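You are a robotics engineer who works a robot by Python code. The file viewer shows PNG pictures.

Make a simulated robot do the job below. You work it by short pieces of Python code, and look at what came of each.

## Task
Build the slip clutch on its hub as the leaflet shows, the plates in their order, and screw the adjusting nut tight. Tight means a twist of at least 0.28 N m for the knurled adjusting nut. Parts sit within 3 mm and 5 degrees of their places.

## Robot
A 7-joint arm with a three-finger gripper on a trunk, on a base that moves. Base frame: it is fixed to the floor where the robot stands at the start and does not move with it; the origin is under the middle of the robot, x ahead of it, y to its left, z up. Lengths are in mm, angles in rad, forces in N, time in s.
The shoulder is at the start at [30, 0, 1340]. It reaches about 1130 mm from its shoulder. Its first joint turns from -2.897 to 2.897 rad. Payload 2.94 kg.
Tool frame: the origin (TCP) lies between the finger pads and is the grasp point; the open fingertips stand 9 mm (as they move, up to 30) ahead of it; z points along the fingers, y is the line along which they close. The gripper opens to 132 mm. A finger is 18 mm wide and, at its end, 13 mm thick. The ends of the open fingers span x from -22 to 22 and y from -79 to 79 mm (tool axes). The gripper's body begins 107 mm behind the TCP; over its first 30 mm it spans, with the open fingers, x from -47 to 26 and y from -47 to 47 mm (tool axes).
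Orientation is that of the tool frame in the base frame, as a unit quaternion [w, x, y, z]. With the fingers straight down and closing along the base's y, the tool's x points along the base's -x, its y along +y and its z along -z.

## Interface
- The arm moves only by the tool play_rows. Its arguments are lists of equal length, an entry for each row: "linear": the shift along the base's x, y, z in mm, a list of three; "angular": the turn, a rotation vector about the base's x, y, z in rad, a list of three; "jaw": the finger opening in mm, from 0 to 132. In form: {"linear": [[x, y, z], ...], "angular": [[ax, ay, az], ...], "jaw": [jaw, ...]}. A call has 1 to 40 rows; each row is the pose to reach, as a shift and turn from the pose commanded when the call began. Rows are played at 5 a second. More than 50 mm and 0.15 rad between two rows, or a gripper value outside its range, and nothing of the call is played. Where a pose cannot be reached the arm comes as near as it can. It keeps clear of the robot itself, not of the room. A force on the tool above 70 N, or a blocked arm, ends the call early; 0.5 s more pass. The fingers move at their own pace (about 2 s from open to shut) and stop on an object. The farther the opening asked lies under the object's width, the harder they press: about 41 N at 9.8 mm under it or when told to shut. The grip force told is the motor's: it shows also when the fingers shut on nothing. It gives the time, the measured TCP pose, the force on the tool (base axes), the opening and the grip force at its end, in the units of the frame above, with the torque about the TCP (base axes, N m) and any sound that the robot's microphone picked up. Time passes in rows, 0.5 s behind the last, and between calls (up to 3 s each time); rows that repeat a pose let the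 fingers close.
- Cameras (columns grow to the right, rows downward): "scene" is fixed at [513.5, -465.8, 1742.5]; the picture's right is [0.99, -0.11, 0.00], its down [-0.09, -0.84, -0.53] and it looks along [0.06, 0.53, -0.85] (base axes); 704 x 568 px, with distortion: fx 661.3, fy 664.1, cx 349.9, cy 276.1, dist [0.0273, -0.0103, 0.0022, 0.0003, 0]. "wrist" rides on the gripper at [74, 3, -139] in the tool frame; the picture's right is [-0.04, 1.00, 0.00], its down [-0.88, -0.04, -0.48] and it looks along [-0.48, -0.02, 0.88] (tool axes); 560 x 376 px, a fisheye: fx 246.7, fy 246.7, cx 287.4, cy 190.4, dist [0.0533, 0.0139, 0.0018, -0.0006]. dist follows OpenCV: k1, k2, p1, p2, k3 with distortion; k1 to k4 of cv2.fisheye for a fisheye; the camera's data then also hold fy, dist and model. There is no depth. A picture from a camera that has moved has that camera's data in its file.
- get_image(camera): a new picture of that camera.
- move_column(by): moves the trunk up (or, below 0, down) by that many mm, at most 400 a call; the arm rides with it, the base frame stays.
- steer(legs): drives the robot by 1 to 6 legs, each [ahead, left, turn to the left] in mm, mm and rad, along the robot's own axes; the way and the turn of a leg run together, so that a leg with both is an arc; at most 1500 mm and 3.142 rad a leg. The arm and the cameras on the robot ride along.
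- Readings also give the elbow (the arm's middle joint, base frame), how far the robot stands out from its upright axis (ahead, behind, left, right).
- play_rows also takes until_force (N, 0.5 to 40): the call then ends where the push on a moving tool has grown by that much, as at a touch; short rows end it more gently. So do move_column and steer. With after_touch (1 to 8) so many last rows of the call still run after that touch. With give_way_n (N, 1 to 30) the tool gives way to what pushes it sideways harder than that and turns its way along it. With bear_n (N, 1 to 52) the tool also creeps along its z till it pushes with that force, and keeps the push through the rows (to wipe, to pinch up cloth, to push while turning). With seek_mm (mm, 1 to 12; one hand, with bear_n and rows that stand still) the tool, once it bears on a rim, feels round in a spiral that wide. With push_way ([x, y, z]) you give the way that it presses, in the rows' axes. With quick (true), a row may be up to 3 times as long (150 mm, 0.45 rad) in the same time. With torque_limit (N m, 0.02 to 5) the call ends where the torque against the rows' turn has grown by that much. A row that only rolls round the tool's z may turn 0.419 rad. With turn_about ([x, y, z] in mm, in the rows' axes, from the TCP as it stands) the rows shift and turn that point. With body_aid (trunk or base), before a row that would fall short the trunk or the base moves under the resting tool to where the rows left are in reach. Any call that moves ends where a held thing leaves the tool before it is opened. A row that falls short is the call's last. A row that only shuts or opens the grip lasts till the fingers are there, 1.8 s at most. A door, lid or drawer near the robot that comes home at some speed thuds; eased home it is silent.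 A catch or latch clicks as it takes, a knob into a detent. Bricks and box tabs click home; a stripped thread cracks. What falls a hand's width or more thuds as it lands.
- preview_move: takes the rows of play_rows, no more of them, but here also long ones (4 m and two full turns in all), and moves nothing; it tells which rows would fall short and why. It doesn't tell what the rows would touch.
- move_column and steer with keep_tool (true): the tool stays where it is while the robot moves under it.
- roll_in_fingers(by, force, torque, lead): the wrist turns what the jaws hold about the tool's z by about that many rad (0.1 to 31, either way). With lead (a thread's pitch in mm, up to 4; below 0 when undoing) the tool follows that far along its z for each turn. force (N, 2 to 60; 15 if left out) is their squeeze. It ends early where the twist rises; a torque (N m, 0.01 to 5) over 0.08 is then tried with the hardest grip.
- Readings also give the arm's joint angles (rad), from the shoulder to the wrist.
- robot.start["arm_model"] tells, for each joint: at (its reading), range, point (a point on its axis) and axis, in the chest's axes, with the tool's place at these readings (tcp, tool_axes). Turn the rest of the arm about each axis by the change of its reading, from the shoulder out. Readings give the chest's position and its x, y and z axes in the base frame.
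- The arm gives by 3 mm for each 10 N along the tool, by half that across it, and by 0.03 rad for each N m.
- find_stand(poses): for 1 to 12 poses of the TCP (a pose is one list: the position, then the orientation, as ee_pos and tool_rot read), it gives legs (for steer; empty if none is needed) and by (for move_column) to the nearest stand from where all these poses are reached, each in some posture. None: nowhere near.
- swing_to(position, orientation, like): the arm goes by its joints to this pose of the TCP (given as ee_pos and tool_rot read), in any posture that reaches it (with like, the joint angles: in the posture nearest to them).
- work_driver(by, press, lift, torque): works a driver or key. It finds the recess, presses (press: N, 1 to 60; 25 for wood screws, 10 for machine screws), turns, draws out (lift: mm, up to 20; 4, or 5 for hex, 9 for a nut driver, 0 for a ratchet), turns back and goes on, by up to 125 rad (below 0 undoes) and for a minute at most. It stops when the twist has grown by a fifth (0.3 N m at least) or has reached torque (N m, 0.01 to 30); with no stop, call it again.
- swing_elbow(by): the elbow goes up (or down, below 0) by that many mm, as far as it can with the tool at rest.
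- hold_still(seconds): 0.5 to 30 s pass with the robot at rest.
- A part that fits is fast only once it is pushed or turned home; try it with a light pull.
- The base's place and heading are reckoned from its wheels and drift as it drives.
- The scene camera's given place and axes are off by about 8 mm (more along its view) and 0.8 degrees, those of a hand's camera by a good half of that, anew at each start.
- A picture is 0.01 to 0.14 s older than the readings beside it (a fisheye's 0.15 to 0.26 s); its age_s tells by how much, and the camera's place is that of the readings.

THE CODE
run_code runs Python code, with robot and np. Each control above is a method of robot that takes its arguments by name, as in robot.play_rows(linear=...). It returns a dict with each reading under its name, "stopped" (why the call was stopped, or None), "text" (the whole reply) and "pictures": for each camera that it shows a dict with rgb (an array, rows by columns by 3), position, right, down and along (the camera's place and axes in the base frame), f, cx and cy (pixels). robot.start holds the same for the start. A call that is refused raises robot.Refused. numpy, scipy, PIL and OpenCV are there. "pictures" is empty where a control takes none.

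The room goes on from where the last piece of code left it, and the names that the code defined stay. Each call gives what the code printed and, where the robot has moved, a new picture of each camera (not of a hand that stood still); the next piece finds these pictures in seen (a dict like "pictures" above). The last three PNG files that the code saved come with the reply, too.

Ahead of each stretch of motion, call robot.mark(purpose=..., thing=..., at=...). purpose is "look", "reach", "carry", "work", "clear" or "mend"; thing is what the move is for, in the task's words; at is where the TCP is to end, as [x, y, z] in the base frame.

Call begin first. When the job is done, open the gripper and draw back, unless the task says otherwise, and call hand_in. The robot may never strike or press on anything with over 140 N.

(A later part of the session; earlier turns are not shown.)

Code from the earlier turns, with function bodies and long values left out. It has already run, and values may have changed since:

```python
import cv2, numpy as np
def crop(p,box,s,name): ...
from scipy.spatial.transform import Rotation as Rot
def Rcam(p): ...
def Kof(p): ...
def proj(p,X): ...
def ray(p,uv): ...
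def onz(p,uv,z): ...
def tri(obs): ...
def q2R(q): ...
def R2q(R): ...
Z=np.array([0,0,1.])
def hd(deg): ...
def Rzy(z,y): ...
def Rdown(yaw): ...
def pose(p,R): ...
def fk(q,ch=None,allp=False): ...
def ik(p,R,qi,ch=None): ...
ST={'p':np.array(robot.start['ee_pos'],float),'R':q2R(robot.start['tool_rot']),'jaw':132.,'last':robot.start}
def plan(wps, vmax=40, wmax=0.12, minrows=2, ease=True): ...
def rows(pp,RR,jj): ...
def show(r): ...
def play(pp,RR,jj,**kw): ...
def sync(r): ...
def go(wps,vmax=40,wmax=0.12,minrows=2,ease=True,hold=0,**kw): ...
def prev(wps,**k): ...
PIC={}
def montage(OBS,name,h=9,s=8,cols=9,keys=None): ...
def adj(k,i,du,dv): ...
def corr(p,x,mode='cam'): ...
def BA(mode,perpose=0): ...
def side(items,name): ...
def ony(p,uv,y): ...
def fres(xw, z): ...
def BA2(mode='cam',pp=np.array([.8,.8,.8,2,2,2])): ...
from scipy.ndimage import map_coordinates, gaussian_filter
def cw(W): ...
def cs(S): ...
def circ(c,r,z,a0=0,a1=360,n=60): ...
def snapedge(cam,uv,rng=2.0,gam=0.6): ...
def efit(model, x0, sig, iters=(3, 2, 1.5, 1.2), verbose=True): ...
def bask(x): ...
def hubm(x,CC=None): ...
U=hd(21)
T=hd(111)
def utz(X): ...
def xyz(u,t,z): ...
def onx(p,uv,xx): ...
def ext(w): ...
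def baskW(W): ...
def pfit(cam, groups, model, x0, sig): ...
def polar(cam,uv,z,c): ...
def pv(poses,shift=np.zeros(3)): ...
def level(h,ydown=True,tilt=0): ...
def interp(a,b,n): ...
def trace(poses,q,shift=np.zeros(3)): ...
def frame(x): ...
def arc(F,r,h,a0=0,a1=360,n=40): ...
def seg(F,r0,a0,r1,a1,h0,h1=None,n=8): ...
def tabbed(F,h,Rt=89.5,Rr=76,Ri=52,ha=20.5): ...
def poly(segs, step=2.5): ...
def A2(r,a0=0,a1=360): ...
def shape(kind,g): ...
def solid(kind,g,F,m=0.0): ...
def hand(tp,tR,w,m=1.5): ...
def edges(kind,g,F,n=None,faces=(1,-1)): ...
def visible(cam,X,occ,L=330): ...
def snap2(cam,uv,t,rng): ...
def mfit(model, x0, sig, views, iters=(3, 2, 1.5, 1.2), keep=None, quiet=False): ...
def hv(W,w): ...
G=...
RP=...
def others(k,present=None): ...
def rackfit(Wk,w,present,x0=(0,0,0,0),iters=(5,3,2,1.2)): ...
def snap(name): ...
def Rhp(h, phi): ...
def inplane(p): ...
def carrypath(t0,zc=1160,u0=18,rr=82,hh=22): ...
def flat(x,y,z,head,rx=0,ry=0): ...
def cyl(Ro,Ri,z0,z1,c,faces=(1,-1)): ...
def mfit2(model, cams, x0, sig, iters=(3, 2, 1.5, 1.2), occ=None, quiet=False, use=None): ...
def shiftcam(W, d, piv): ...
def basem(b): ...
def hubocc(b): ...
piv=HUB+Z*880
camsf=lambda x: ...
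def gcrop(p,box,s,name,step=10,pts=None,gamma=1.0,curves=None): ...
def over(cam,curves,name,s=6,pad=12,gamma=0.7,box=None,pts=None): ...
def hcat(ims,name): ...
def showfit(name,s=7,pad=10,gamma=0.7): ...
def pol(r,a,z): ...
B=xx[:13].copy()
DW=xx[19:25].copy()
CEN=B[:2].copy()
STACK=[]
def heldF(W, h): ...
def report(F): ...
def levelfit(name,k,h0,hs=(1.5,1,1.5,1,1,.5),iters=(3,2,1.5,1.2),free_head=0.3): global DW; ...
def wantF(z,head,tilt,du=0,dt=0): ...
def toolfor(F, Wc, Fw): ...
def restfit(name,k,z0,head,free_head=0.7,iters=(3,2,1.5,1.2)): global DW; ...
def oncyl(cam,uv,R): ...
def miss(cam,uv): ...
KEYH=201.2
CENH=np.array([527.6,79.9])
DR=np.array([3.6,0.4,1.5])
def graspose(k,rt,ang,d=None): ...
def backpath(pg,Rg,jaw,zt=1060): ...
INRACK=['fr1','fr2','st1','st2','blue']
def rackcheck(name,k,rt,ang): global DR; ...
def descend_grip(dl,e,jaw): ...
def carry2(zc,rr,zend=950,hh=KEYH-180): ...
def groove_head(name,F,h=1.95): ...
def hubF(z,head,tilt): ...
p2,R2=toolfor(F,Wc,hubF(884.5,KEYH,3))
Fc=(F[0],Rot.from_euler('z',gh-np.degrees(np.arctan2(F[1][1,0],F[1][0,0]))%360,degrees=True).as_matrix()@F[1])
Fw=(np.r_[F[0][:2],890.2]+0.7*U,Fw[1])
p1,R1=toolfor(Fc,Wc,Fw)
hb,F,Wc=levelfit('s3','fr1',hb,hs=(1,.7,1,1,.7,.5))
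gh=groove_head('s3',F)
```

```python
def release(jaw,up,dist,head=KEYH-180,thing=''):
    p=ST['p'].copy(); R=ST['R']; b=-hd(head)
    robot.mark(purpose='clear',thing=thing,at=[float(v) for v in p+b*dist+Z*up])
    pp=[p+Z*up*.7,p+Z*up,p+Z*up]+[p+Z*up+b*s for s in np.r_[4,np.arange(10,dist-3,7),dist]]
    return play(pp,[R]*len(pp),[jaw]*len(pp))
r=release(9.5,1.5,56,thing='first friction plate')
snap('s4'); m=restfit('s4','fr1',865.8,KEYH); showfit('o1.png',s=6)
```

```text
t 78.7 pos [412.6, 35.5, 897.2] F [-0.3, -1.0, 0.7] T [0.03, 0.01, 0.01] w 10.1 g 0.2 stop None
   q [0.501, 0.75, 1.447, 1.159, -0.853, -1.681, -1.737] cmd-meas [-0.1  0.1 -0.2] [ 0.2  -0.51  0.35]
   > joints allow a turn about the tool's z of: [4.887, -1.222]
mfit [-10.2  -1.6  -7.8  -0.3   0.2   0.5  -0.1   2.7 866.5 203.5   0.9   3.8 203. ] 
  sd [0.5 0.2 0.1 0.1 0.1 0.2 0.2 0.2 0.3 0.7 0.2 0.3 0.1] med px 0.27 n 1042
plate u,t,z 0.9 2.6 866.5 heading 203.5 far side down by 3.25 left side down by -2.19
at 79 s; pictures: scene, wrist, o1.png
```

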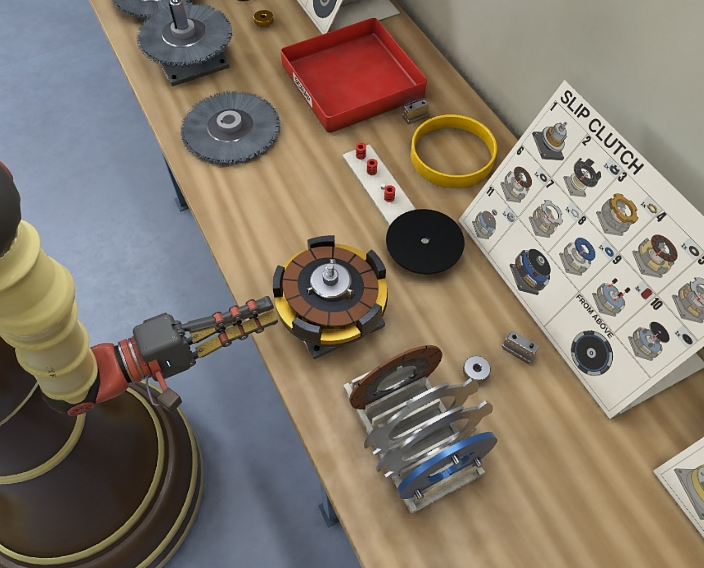

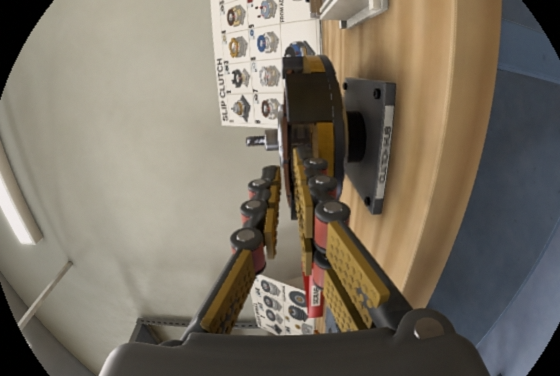

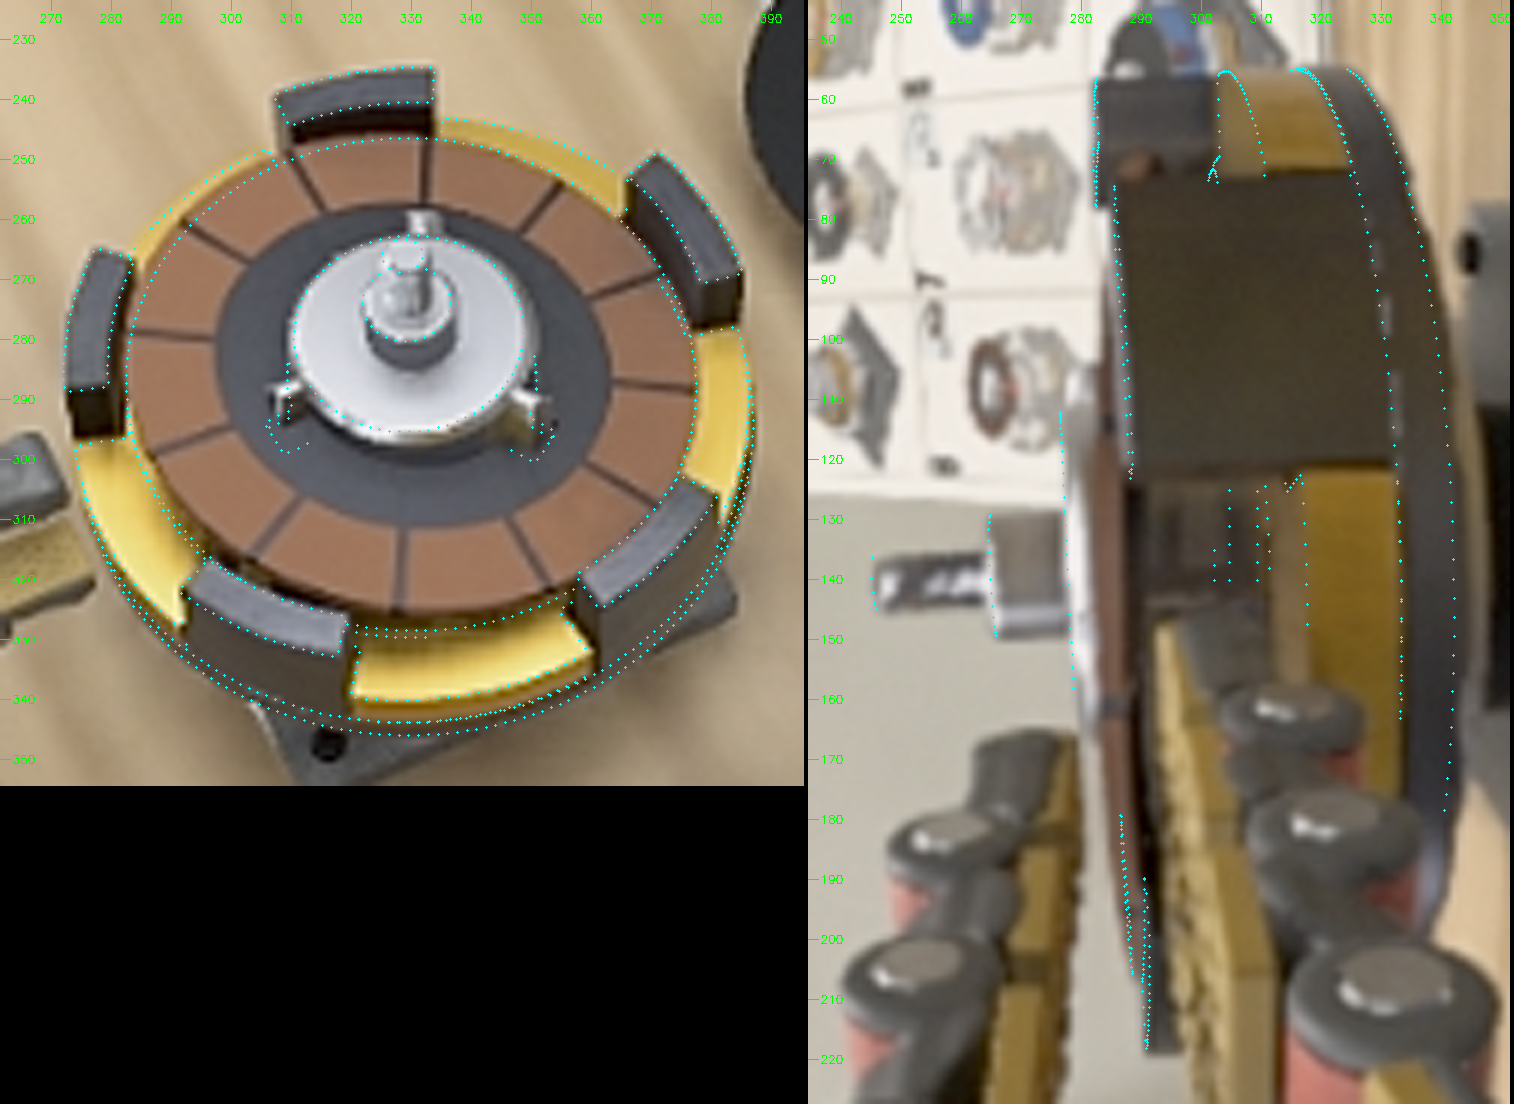

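```python
def restfit(name,k,z0,head,tilt=0,free_head=0.7,iters=(3,2,1.5,1.2),sz=1.5,st=1):
    global DW
    W=cw(PIC[name][0]);S=cs(PIC[name][1]); w=PIC[name][0]['w']; t0=tilt*T
    def cams(x): return [S,shiftcam(W,x[:6],piv)]
    def model(x):
        b=B.copy(); b[2]=x[12]
        return basem(b)+STACK+[(G[k][0],G[k][1],flat(CEN[0]+x[6],CEN[1]+x[7],x[8],x[9],x[10],x[11]))]
    x=mfit2(model,cams,np.r_[DW,0.4,-0.6,z0,head,t0[0],t0[1],B[2]],np.r_[2,2,2,.3,.3,.3,2,2,sz,2,st,st,free_head],iters=iters,occ=lambda x:[hubocc(B)+[hv(cams(x)[1],w)]]*2)
    m=model(x)[-1]; report(m[2]); B[2]=x[12]; restfit.Wc=cams(x)[1]; print('tool (world) u,t,z',((restfit.Wc['tp']-np.r_[CEN,0])@np.c_[U,T,Z]).round(1)); return m
DW=np.array([-7,-1,-8,-.3,.3,.2])
m=restfit('s4','fr1',878,KEYH,tilt=8,sz=4,st=3); showfit('o1.png',s=6)
```

```text
mfit [ -9.9  -1.5  -7.7  -0.2   0.2   0.5   0.4   0.1 877.4 201.6  -3.1   8.3 203. ] 
  sd [0.5 0.2 0.1 0.1 0.1 0.2 0.1 0.1 0.1 0.5 0.1 0.1 0.1] med px 0.23 n 1243
plate u,t,z 0.4 -0.0 877.4 heading 201.6 far side down by 8.78 left side down by -0.08
tool (world) u,t,z [-133.1    0.4  889.8]
at 79 s; pictures: o1.png
```

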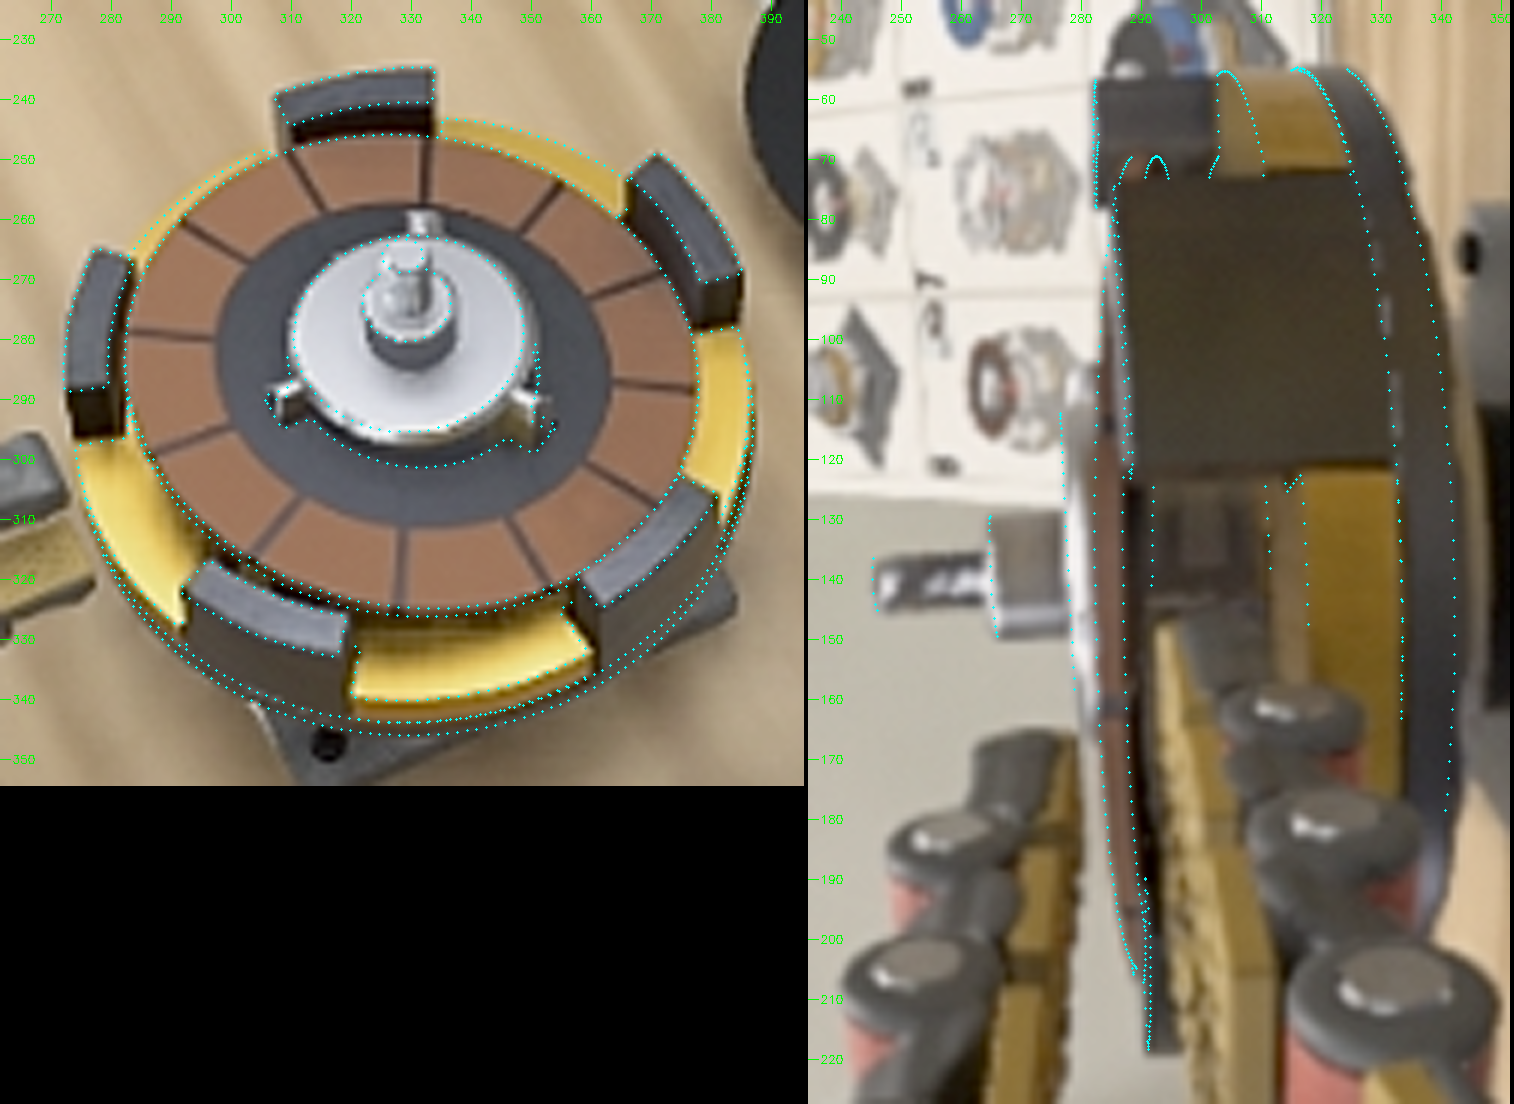

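```python
OFF=ST['p']-restfit.Wc['tp']; print(OFF)
def wpt(u,t,z): return np.r_[CEN,z]+u*U+t*T+OFF
robot.mark(purpose='mend',thing='first friction plate',at=[float(v) for v in wpt(-79,-2,896)])
wp=[(wpt(-128,-1,915),Rhp(21.5,12),9.5),(wpt(-100,-2,933),Rhp(22,28),9.5),(wpt(-80,-2,927),Rhp(22.5,35),9.5)]
prev(wp+[(wpt(-80,-2,896),None,9.5)])
r=go(wp,vmax=25)
r=go([(wpt(-80,-2,895),None,9.5)],vmax=5,until_force=8)
snap('s5'); gcrop(PIC['s5'][1],(240,215,400,355),7,'o1.png',gamma=.7); gcrop(PIC['s5'][0],(220,40,400,260),5,'o2.png',gamma=.7)
```

```text
[9.72  2.419 7.213]
8 every row is in reach
t 80.6 pos [463.2, 52.9, 935.2] F [0.0, 0.0, 0.6] T [0.02, 0.02, -0.01] w 10.1 g 0.1 stop None
   q [0.293, 0.3, 1.23, 1.59, -0.684, -0.942, -1.56] cmd-meas [-0.2 -0.5 -1. ] [ 0.32 -0.11  0.23]
   > joints allow a turn about the tool's z of: [4.712, -1.571]
t 82.7 pos [462.1, 52.0, 902.8] F [0.7, -1.4, 1.2] T [0.02, -0.05, 0.02] w 9.7 g 0.1 stop None
   q [0.298, 0.386, 1.253, 1.511, -0.675, -0.969, -1.585] cmd-meas [ 0.9  0.4 -0.6] [ 0.19 -0.02  0.25]
   > joints allow a turn about the tool's z of: [4.712, -1.571]
at 83 s; pictures: scene, wrist, o1.png, o2.png
```

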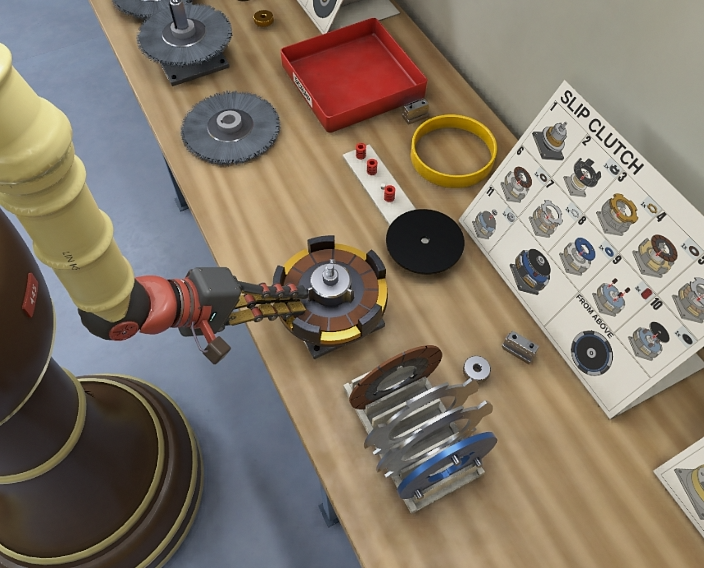

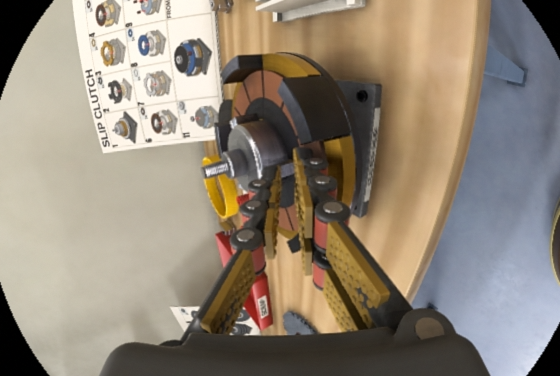

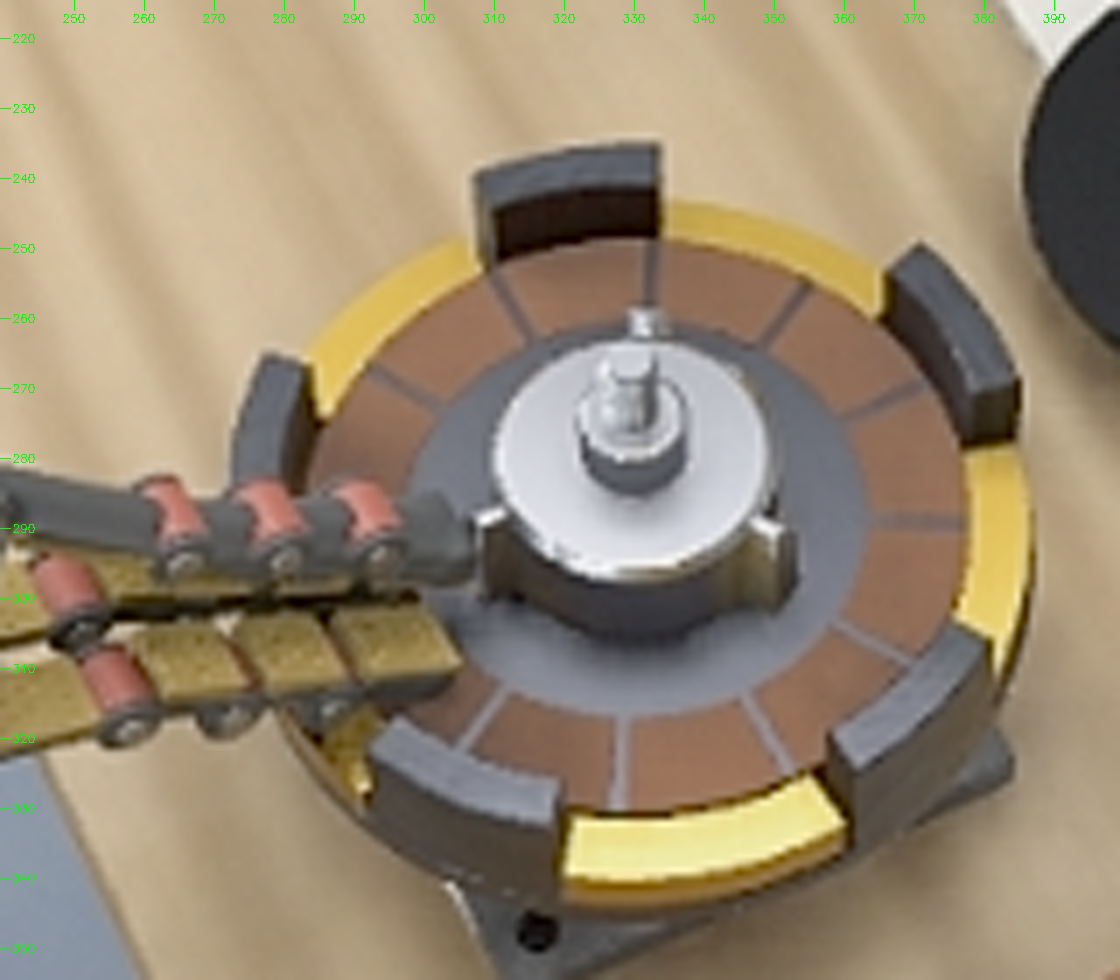

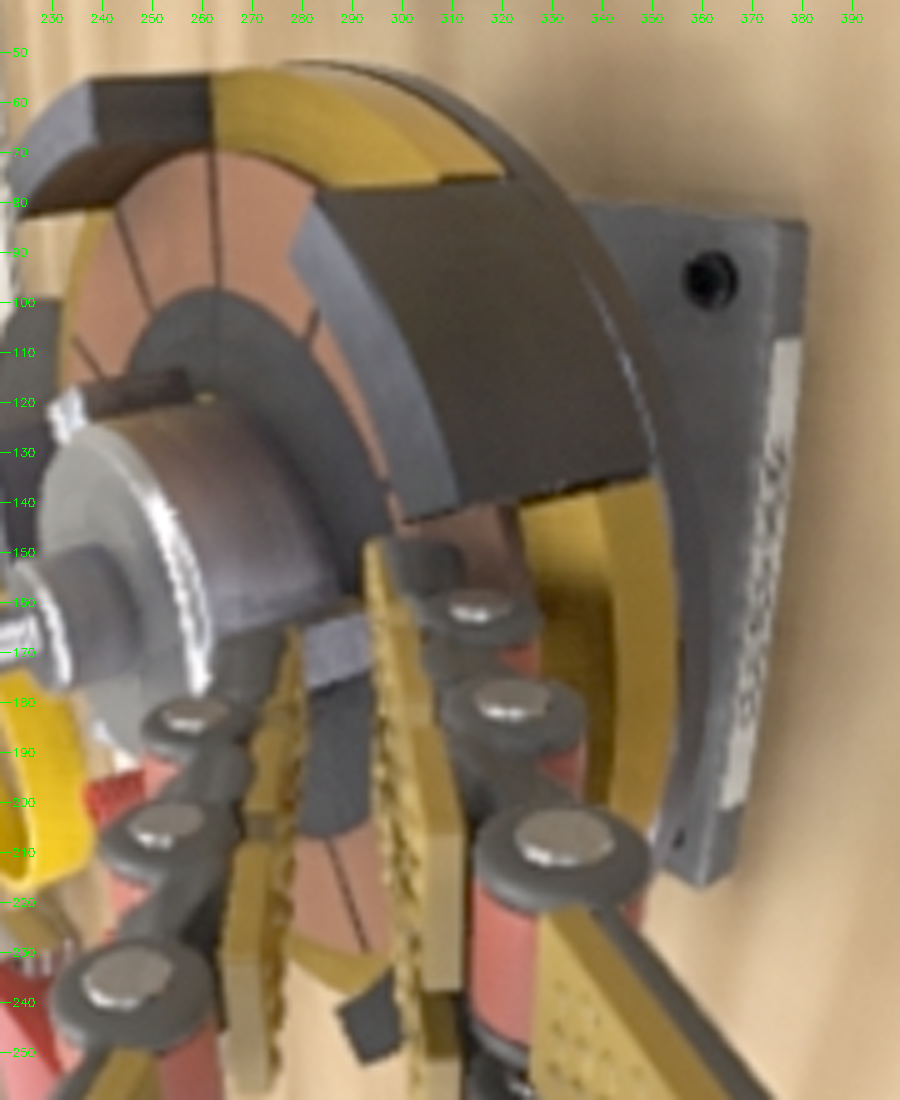

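```python
DWs=DW.copy()
m=restfit('s5','fr1',865.8,KEYH,sz=3,st=2,iters=(4,3,2,1.2)); STACK.append(m); DW=np.array([-7,-1,-8,-.3,.3,.2]); INRACK.remove('fr1')
pg,Rg,e=graspose('st1',53+28.5+52,0.5)
def backpath2(pg,Rg,jaw,zt=1065):
    w=backpath(pg,Rg,jaw,zt); return [(xyz(-80,-8,965),Rhp(13,37),jaw),(xyz(-68,-55,1025),Rhp(inplane(xyz(-68,-55,0)),45),jaw)]+w[2:]
wp=backpath2(pg,Rg,16); prev(wp)
robot.mark(purpose='reach',thing='first steel plate',at=[float(v) for v in pg-52*e])
r=go(wp,hold=1)
dl,e=rackcheck('t','st1',53+28.5,0.5); showfit('o1.png',s=5)
```

```text
mfit [ -5.5  -1.6  -3.6   0.    0.4  -0.1   0.2  -0.9 866.2 201.5   0.3  -0.1 203.1] 
  sd [0.1 0.1 0.1 0.1 0.1 0.1 0.1 0.1 0.2 0.5 0.1 0.2 0.1] med px 0.23 n 1165
plate u,t,z -0.2 -0.9 866.2 heading 201.5 far side down by -0.15 left side down by -0.25
tool (world) u,t,z [-75.8  -2.4 898.8]
20 every row is in reach
t 89.8 pos [638.6, -152.7, 1021.6] F [-0.3, -0.4, 0.3] T [-0.02, 0.02, -0.01] w 16.0 g 0.1 stop None
   q [0.307, 0.902, 0.293, 1.075, -0.003, 0.885, -0.672] cmd-meas [-0.3  0.1  0.2] [-0.31 -0.72  0.11]
   > joints allow a turn about the tool's z of: [3.665, -2.269]
mfit [ 2.9 -2.8  0.5  0. ] sd [0.1 0.  0.2 0. ] med px 0.17 n 275
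move along e -51.4 side u,t -0.5 -1.0 turn [-0.28 -0.74  0.04]
at 90 s; pictures: scene, wrist, o1.png
```

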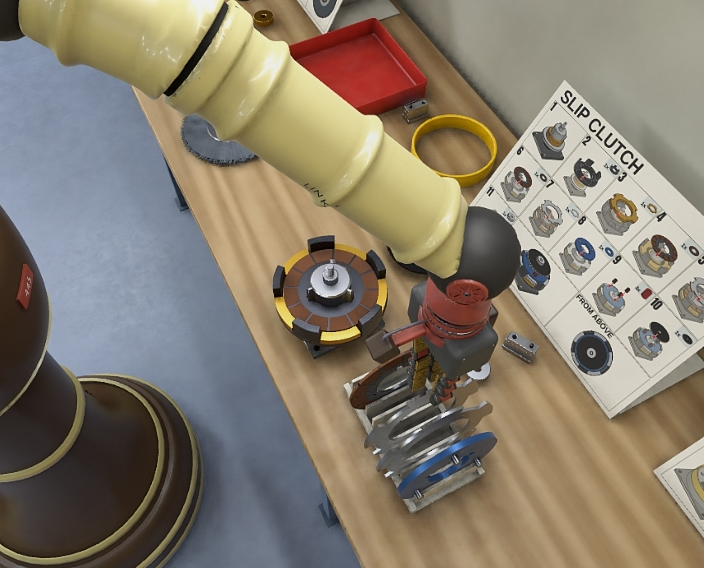

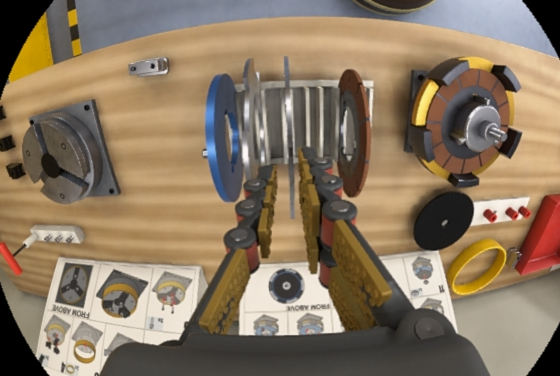

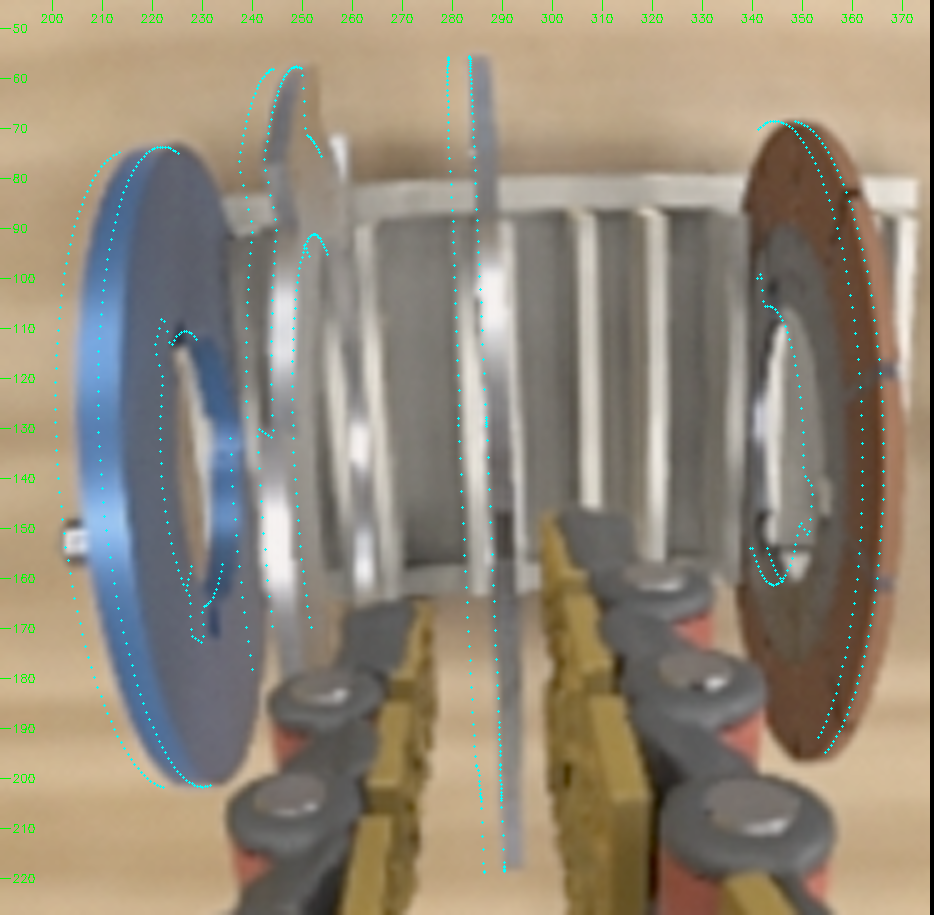

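```python
def rackcheck(name,k,rt,ang,new=True):
    global DR
    if new: snap(name)
    W=PIC[name][0]; Wk=cw(W); best=None
    for dt in (-4,-2,0,2,4):
        def m(x):
            o=[]
            for j in INRACK:
                y=np.array(RP[j],float).copy(); y[:3]+=x[:3]; y[3]+=x[3]; o.append((G[j][0],G[j][1],frame(y)))
            return o
        d=mfit(m,[3,dt-1,1,0],[5,5,5,.5],[(Wk,[hv(Wk,W['w'])])],iters=(2.5,1.5,1.2),keep=lambda X:X[:,2]>860,quiet=True)
        X=mfit.vis[0][1]; uv=proj(Wk,X); g=cv2.GaussianBlur(W['rgb'].astype(np.float32),(0,0),.6); gm=np.sqrt((cv2.Sobel(g,cv2.CV_32F,1,0)**2+cv2.Sobel(g,cv2.CV_32F,0,1)**2).sum(2))
        sc=map_coordinates(gm,[uv[:,1],uv[:,0]],order=1).mean()
        if best is None or sc>best[0]: best=(sc,d,mfit.vis)
    DR=best[1][:3].copy(); mfit.vis=best[2]; print('rack',best[1].round(1),round(best[0]))
    pg,Rg,e=graspose(k,rt,ang); dl=pg-W['tp']; dR=Rg@W['tR'].T
    print('move along e',round(dl@e,1),'side u,t',round(dl@np.cross(hd(111.2),e),1),round(dl@T,1),'turn',(Rot.from_matrix(dR).as_rotvec()*57.3).round(2))
    return dl,e,dR
def descend_grip(dl,e,dR,jaw):
    al=dl@e; sd=dl-al*e-0.3*T; p=ST['p']+sd; R=dR@ST['R']
    r=go([(p-e*10,R,jaw),(p+al*e,R,jaw)],vmax=12,until_force=8)
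    if not r['stopped']: r=play([ST['p']]*2,[ST['R']]*2,[0]*2)
    return r
dl,e,dR=rackcheck('t','st1',53+28.5,0.5,new=False); showfit('o1.png',s=5)
```

```text
rack [2.9 1.3 0.2 0.1] 246
move along e -51.7 side u,t -0.4 3.1 turn [-0.28 -0.74  0.04]
at 90 s; pictures: o1.png
```

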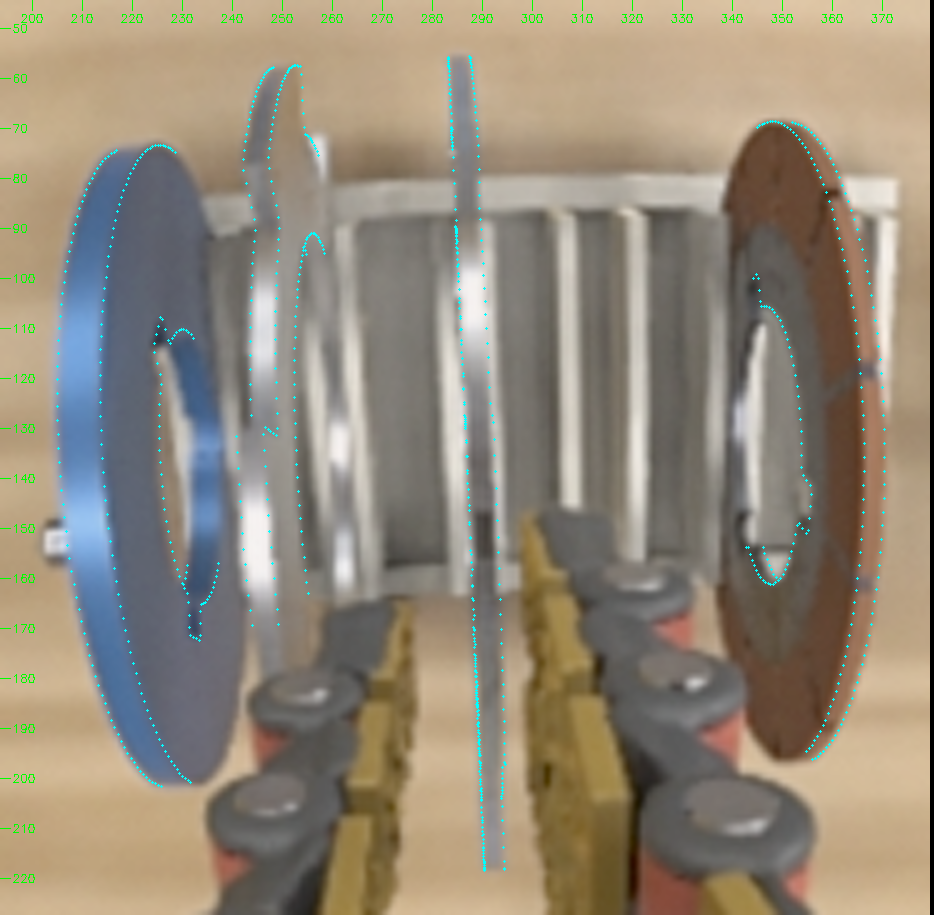

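```python
ST['R']=PIC['t'][0]['tR'].copy()
r=descend_grip(dl,e,dR,16)
assert not r['stopped'] and 2.5<r['gripper_width']<6
INRACK.remove('st1')
robot.mark(purpose='carry',thing='first steel plate',at=[float(v) for v in xyz(-75,-5,894)])
wp=carry2(1160,81.5,950,hh=23)+[(xyz(-74.5,-5,921),Rhp(23,4.5))]
prev(wp,vmax=34,wmax=.11)
r=go(wp,vmax=34,wmax=.11,hold=1)
snap('u1'); hb,F,Wc=levelfit('u1','st1',[0,0.5,81.7,0,0,0],hs=(1.5,.7,1.5,1.5,.7,.5),iters=(4,3,2,1.5,1.2)); showfit('o1.png',s=6)
```

```text
t 92.5 pos [635.4, -150.4, 971.5] F [0.2, 1.1, 0.5] T [0.0, 0.0, 0.0] w 16.0 g 0.0 stop None
   q [0.302, 0.958, 0.321, 1.059, -0.01, 0.805, -0.661] cmd-meas [ 1.1  0.1 -1.5] [ 0.26 -0.03 -0.01]
   > joints allow a turn about the tool's z of: [3.665, -2.269]
t 93.8 pos [636.7, -150.5, 969.4] F [-0.3, 0.3, 0.3] T [0.05, -0.04, 0.02] w 3.6 g 38.7 stop None
   q [0.302, 0.956, 0.321, 1.061, -0.007, 0.801, -0.665] cmd-meas [-0.2  0.2  0.6] [0.11 0.17 0.11]
   > mean force: [-0.04, -0.02, 0.02]
   > joints allow a turn about the tool's z of: [3.665, -2.269]
32 every row is in reach
t 101.3 pos [460.9, 47.7, 920.6] F [-0.4, 0.0, -3.9] T [-0.13, 0.25, 0.02] w 3.9 g 39.4 stop None
   q [0.426, 0.759, 1.19, 1.379, -0.829, -1.63, -1.709] cmd-meas [-0.8  0.9  0.4] [-0.25  0.41 -0.38]
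   > joints allow a turn about the tool's z of: [4.712, -1.396]
mfit [ -8.   -1.   -8.   -0.2   1.    0.1  -0.3   0.2  82.4   0.1   0.   -0.2 203.2] 
  sd [0.2 0.1 0.1 0.1 0.1 0.1 0.1 0.1 0.2 0.1 0.  0.1 0.1] med px 0.24 n 1507
plate u,t,z 0.9 -0.5 906.7 heading 203.6 far side down by 5.1 left side down by 0.04
tool (world) u,t,z [-81.1  -4.4 914.2]
at 101 s; pictures: scene, wrist, o1.png
```

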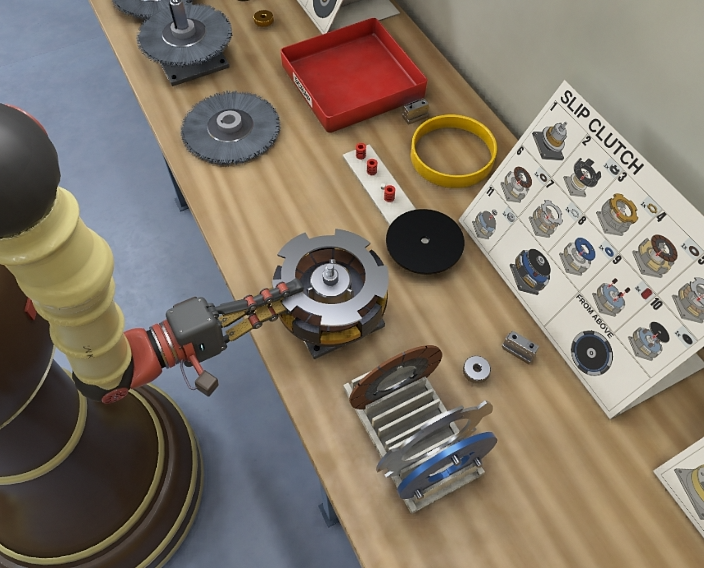

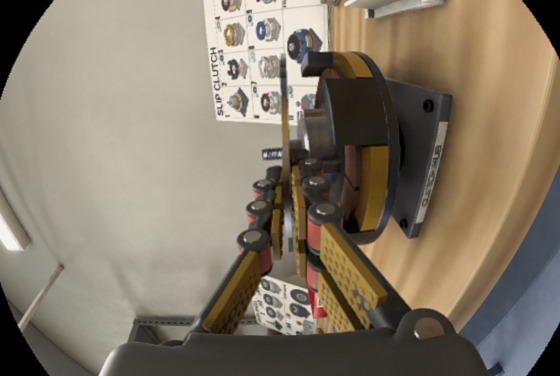

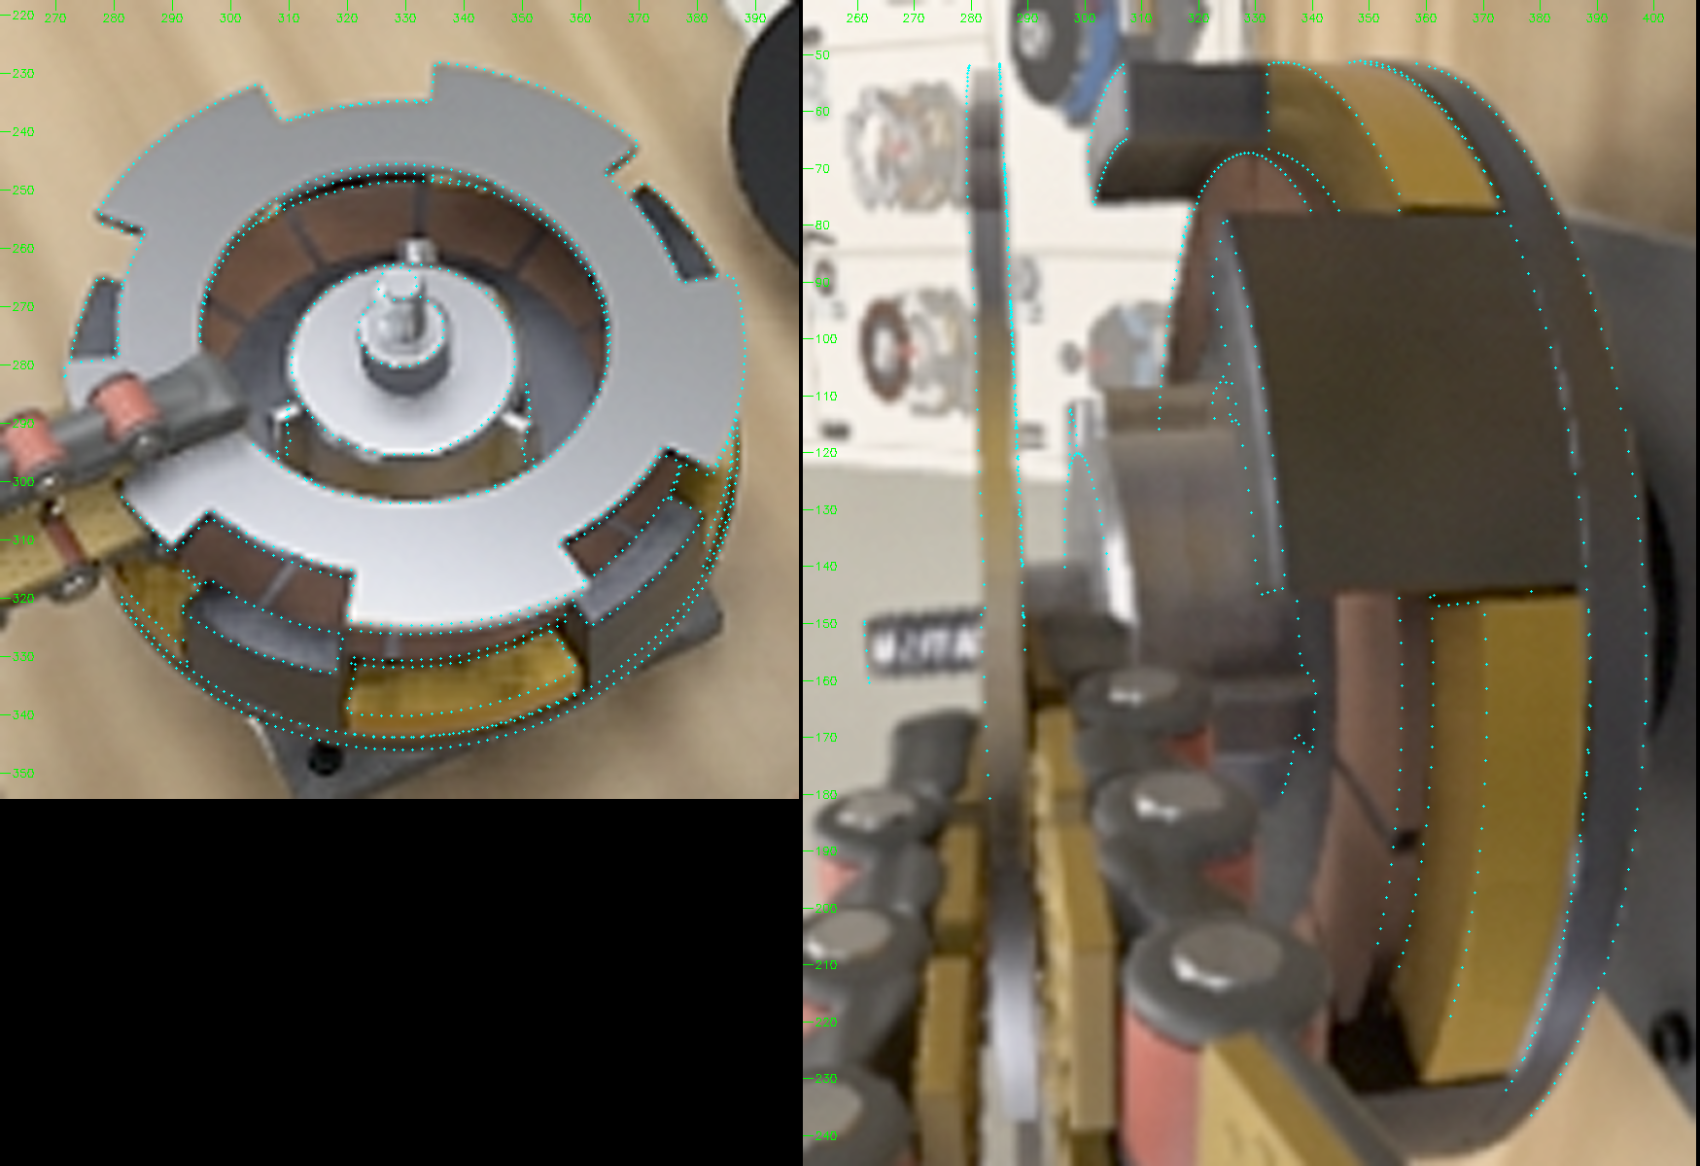

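```python
p1,R1=toolfor(F,Wc,wantF(900,203.1,5,du=0.5)); p2,R2=toolfor(F,Wc,wantF(876.5,203.1,5,du=0.5))
r=go([(p1,R1,0),(p2,R2,0)],vmax=4.5,until_force=4)
snap('u2'); hb,F,Wc=levelfit('u2','st1',hb,hs=(1,.7,1,1,.7,.5)); showfit('o1.png',s=6)
```

```text
t 103.6 pos [459.1, 48.8, 894.9] F [0.2, 0.0, -1.0] T [-0.11, 0.23, 0.03] w 3.9 g 39.2 stop stopped in row 9: the force on the tool changed by as much as was asked; the commanded pose now lies on the row's line, as far along as the tool got
   q [0.417, 0.831, 1.194, 1.316, -0.812, -1.637, -1.719] cmd-meas [ 0.2  0.8 -4.2] [-0.1   0.07 -0.29]
   > joints allow a turn about the tool's z of: [4.887, -1.396]
   > stopped in row 9: the force on the tool changed by as much as was asked; the commanded pose now lies on the row's line, as far along as the tool got
mfit [ -8.3  -1.6  -7.3  -0.1   0.5   0.6  -0.9   0.7  83.6  -0.2  -0.6  -0.  203. ] 
  sd [0.3 0.1 0.1 0.1 0.1 0.1 0.1 0.2 0.3 0.2 0.1 0.1 0.1] med px 0.24 n 1281
plate u,t,z 0.4 0.4 880.6 heading 203.2 far side down by 5.28 left side down by 0.15
tool (world) u,t,z [-82.7  -3.9 888.1]
at 104 s; pictures: scene, wrist, o1.png
```

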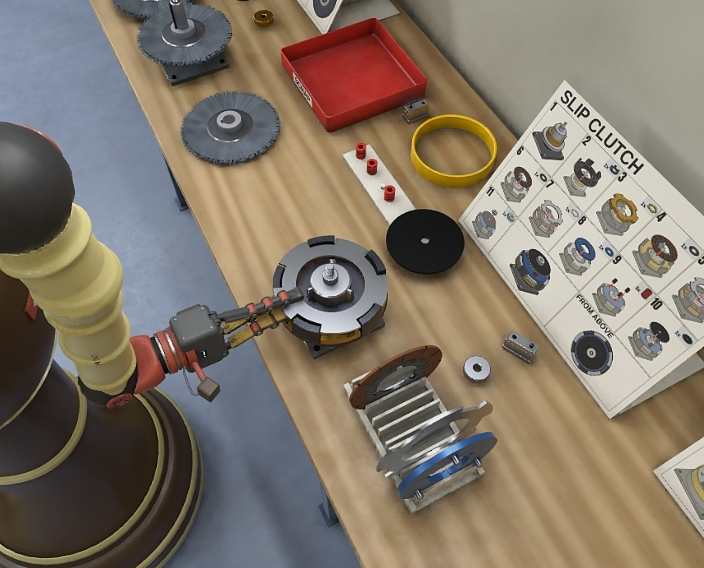

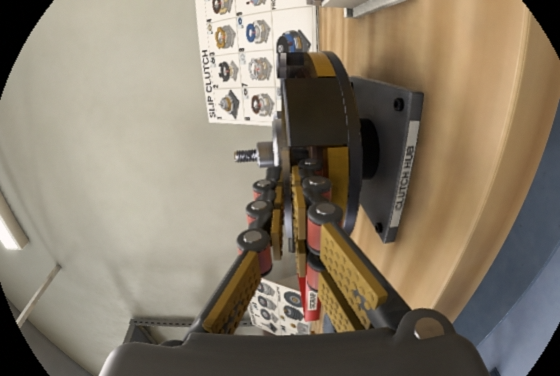

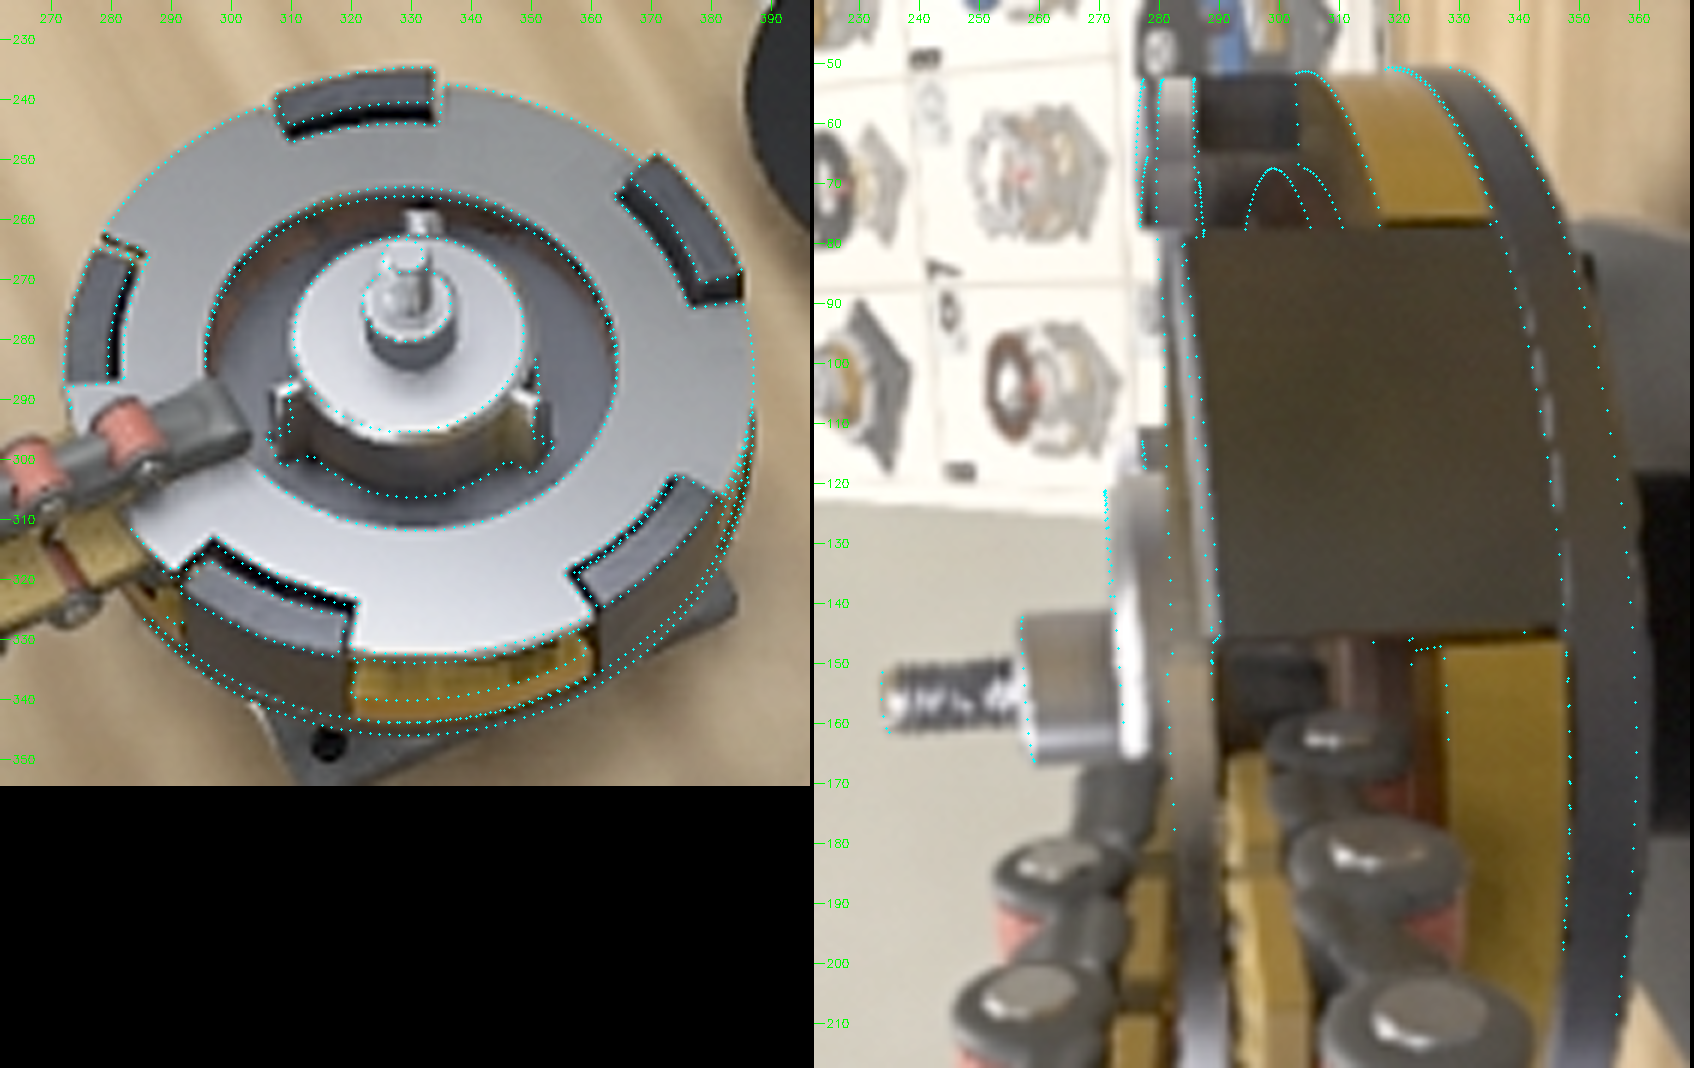

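```python
r=release(9.5,2.5,55,head=23,thing='first steel plate')
DW=np.array([-8.5,-1.2,-7.7,-.2,.3,.4])
snap('u3'); m=restfit('u3','st1',870,203,sz=3,st=2); showfit('o1.png',s=6)
```

```text
t 106.3 pos [408.7, 26.8, 897.9] F [-0.1, -0.2, 0.1] T [-0.04, 0.03, 0.0] w 9.8 g 0.1 stop None
   q [0.565, 0.808, 1.244, 1.354, -0.962, -1.651, -1.791] cmd-meas [-0.2  0.5 -0.5] [-0.09 -0.13  0.01]
   > joints allow a turn about the tool's z of: [4.887, -1.222]
mfit [ -9.   -0.9  -7.4  -0.1   0.4   0.9  -0.8   0.1 869.7 203.5  -0.    0.2 203.1] 
  sd [0.5 0.2 0.1 0.1 0.1 0.2 0.1 0.1 0.1 0.1 0.1 0.1 0.1] med px 0.22 n 1332
plate u,t,z -0.7 0.3 869.7 heading 203.5 far side down by 0.22 left side down by -0.06
tool (world) u,t,z [-139.2   -7.2  890.3]
at 106 s; pictures: scene, wrist, o1.png
```

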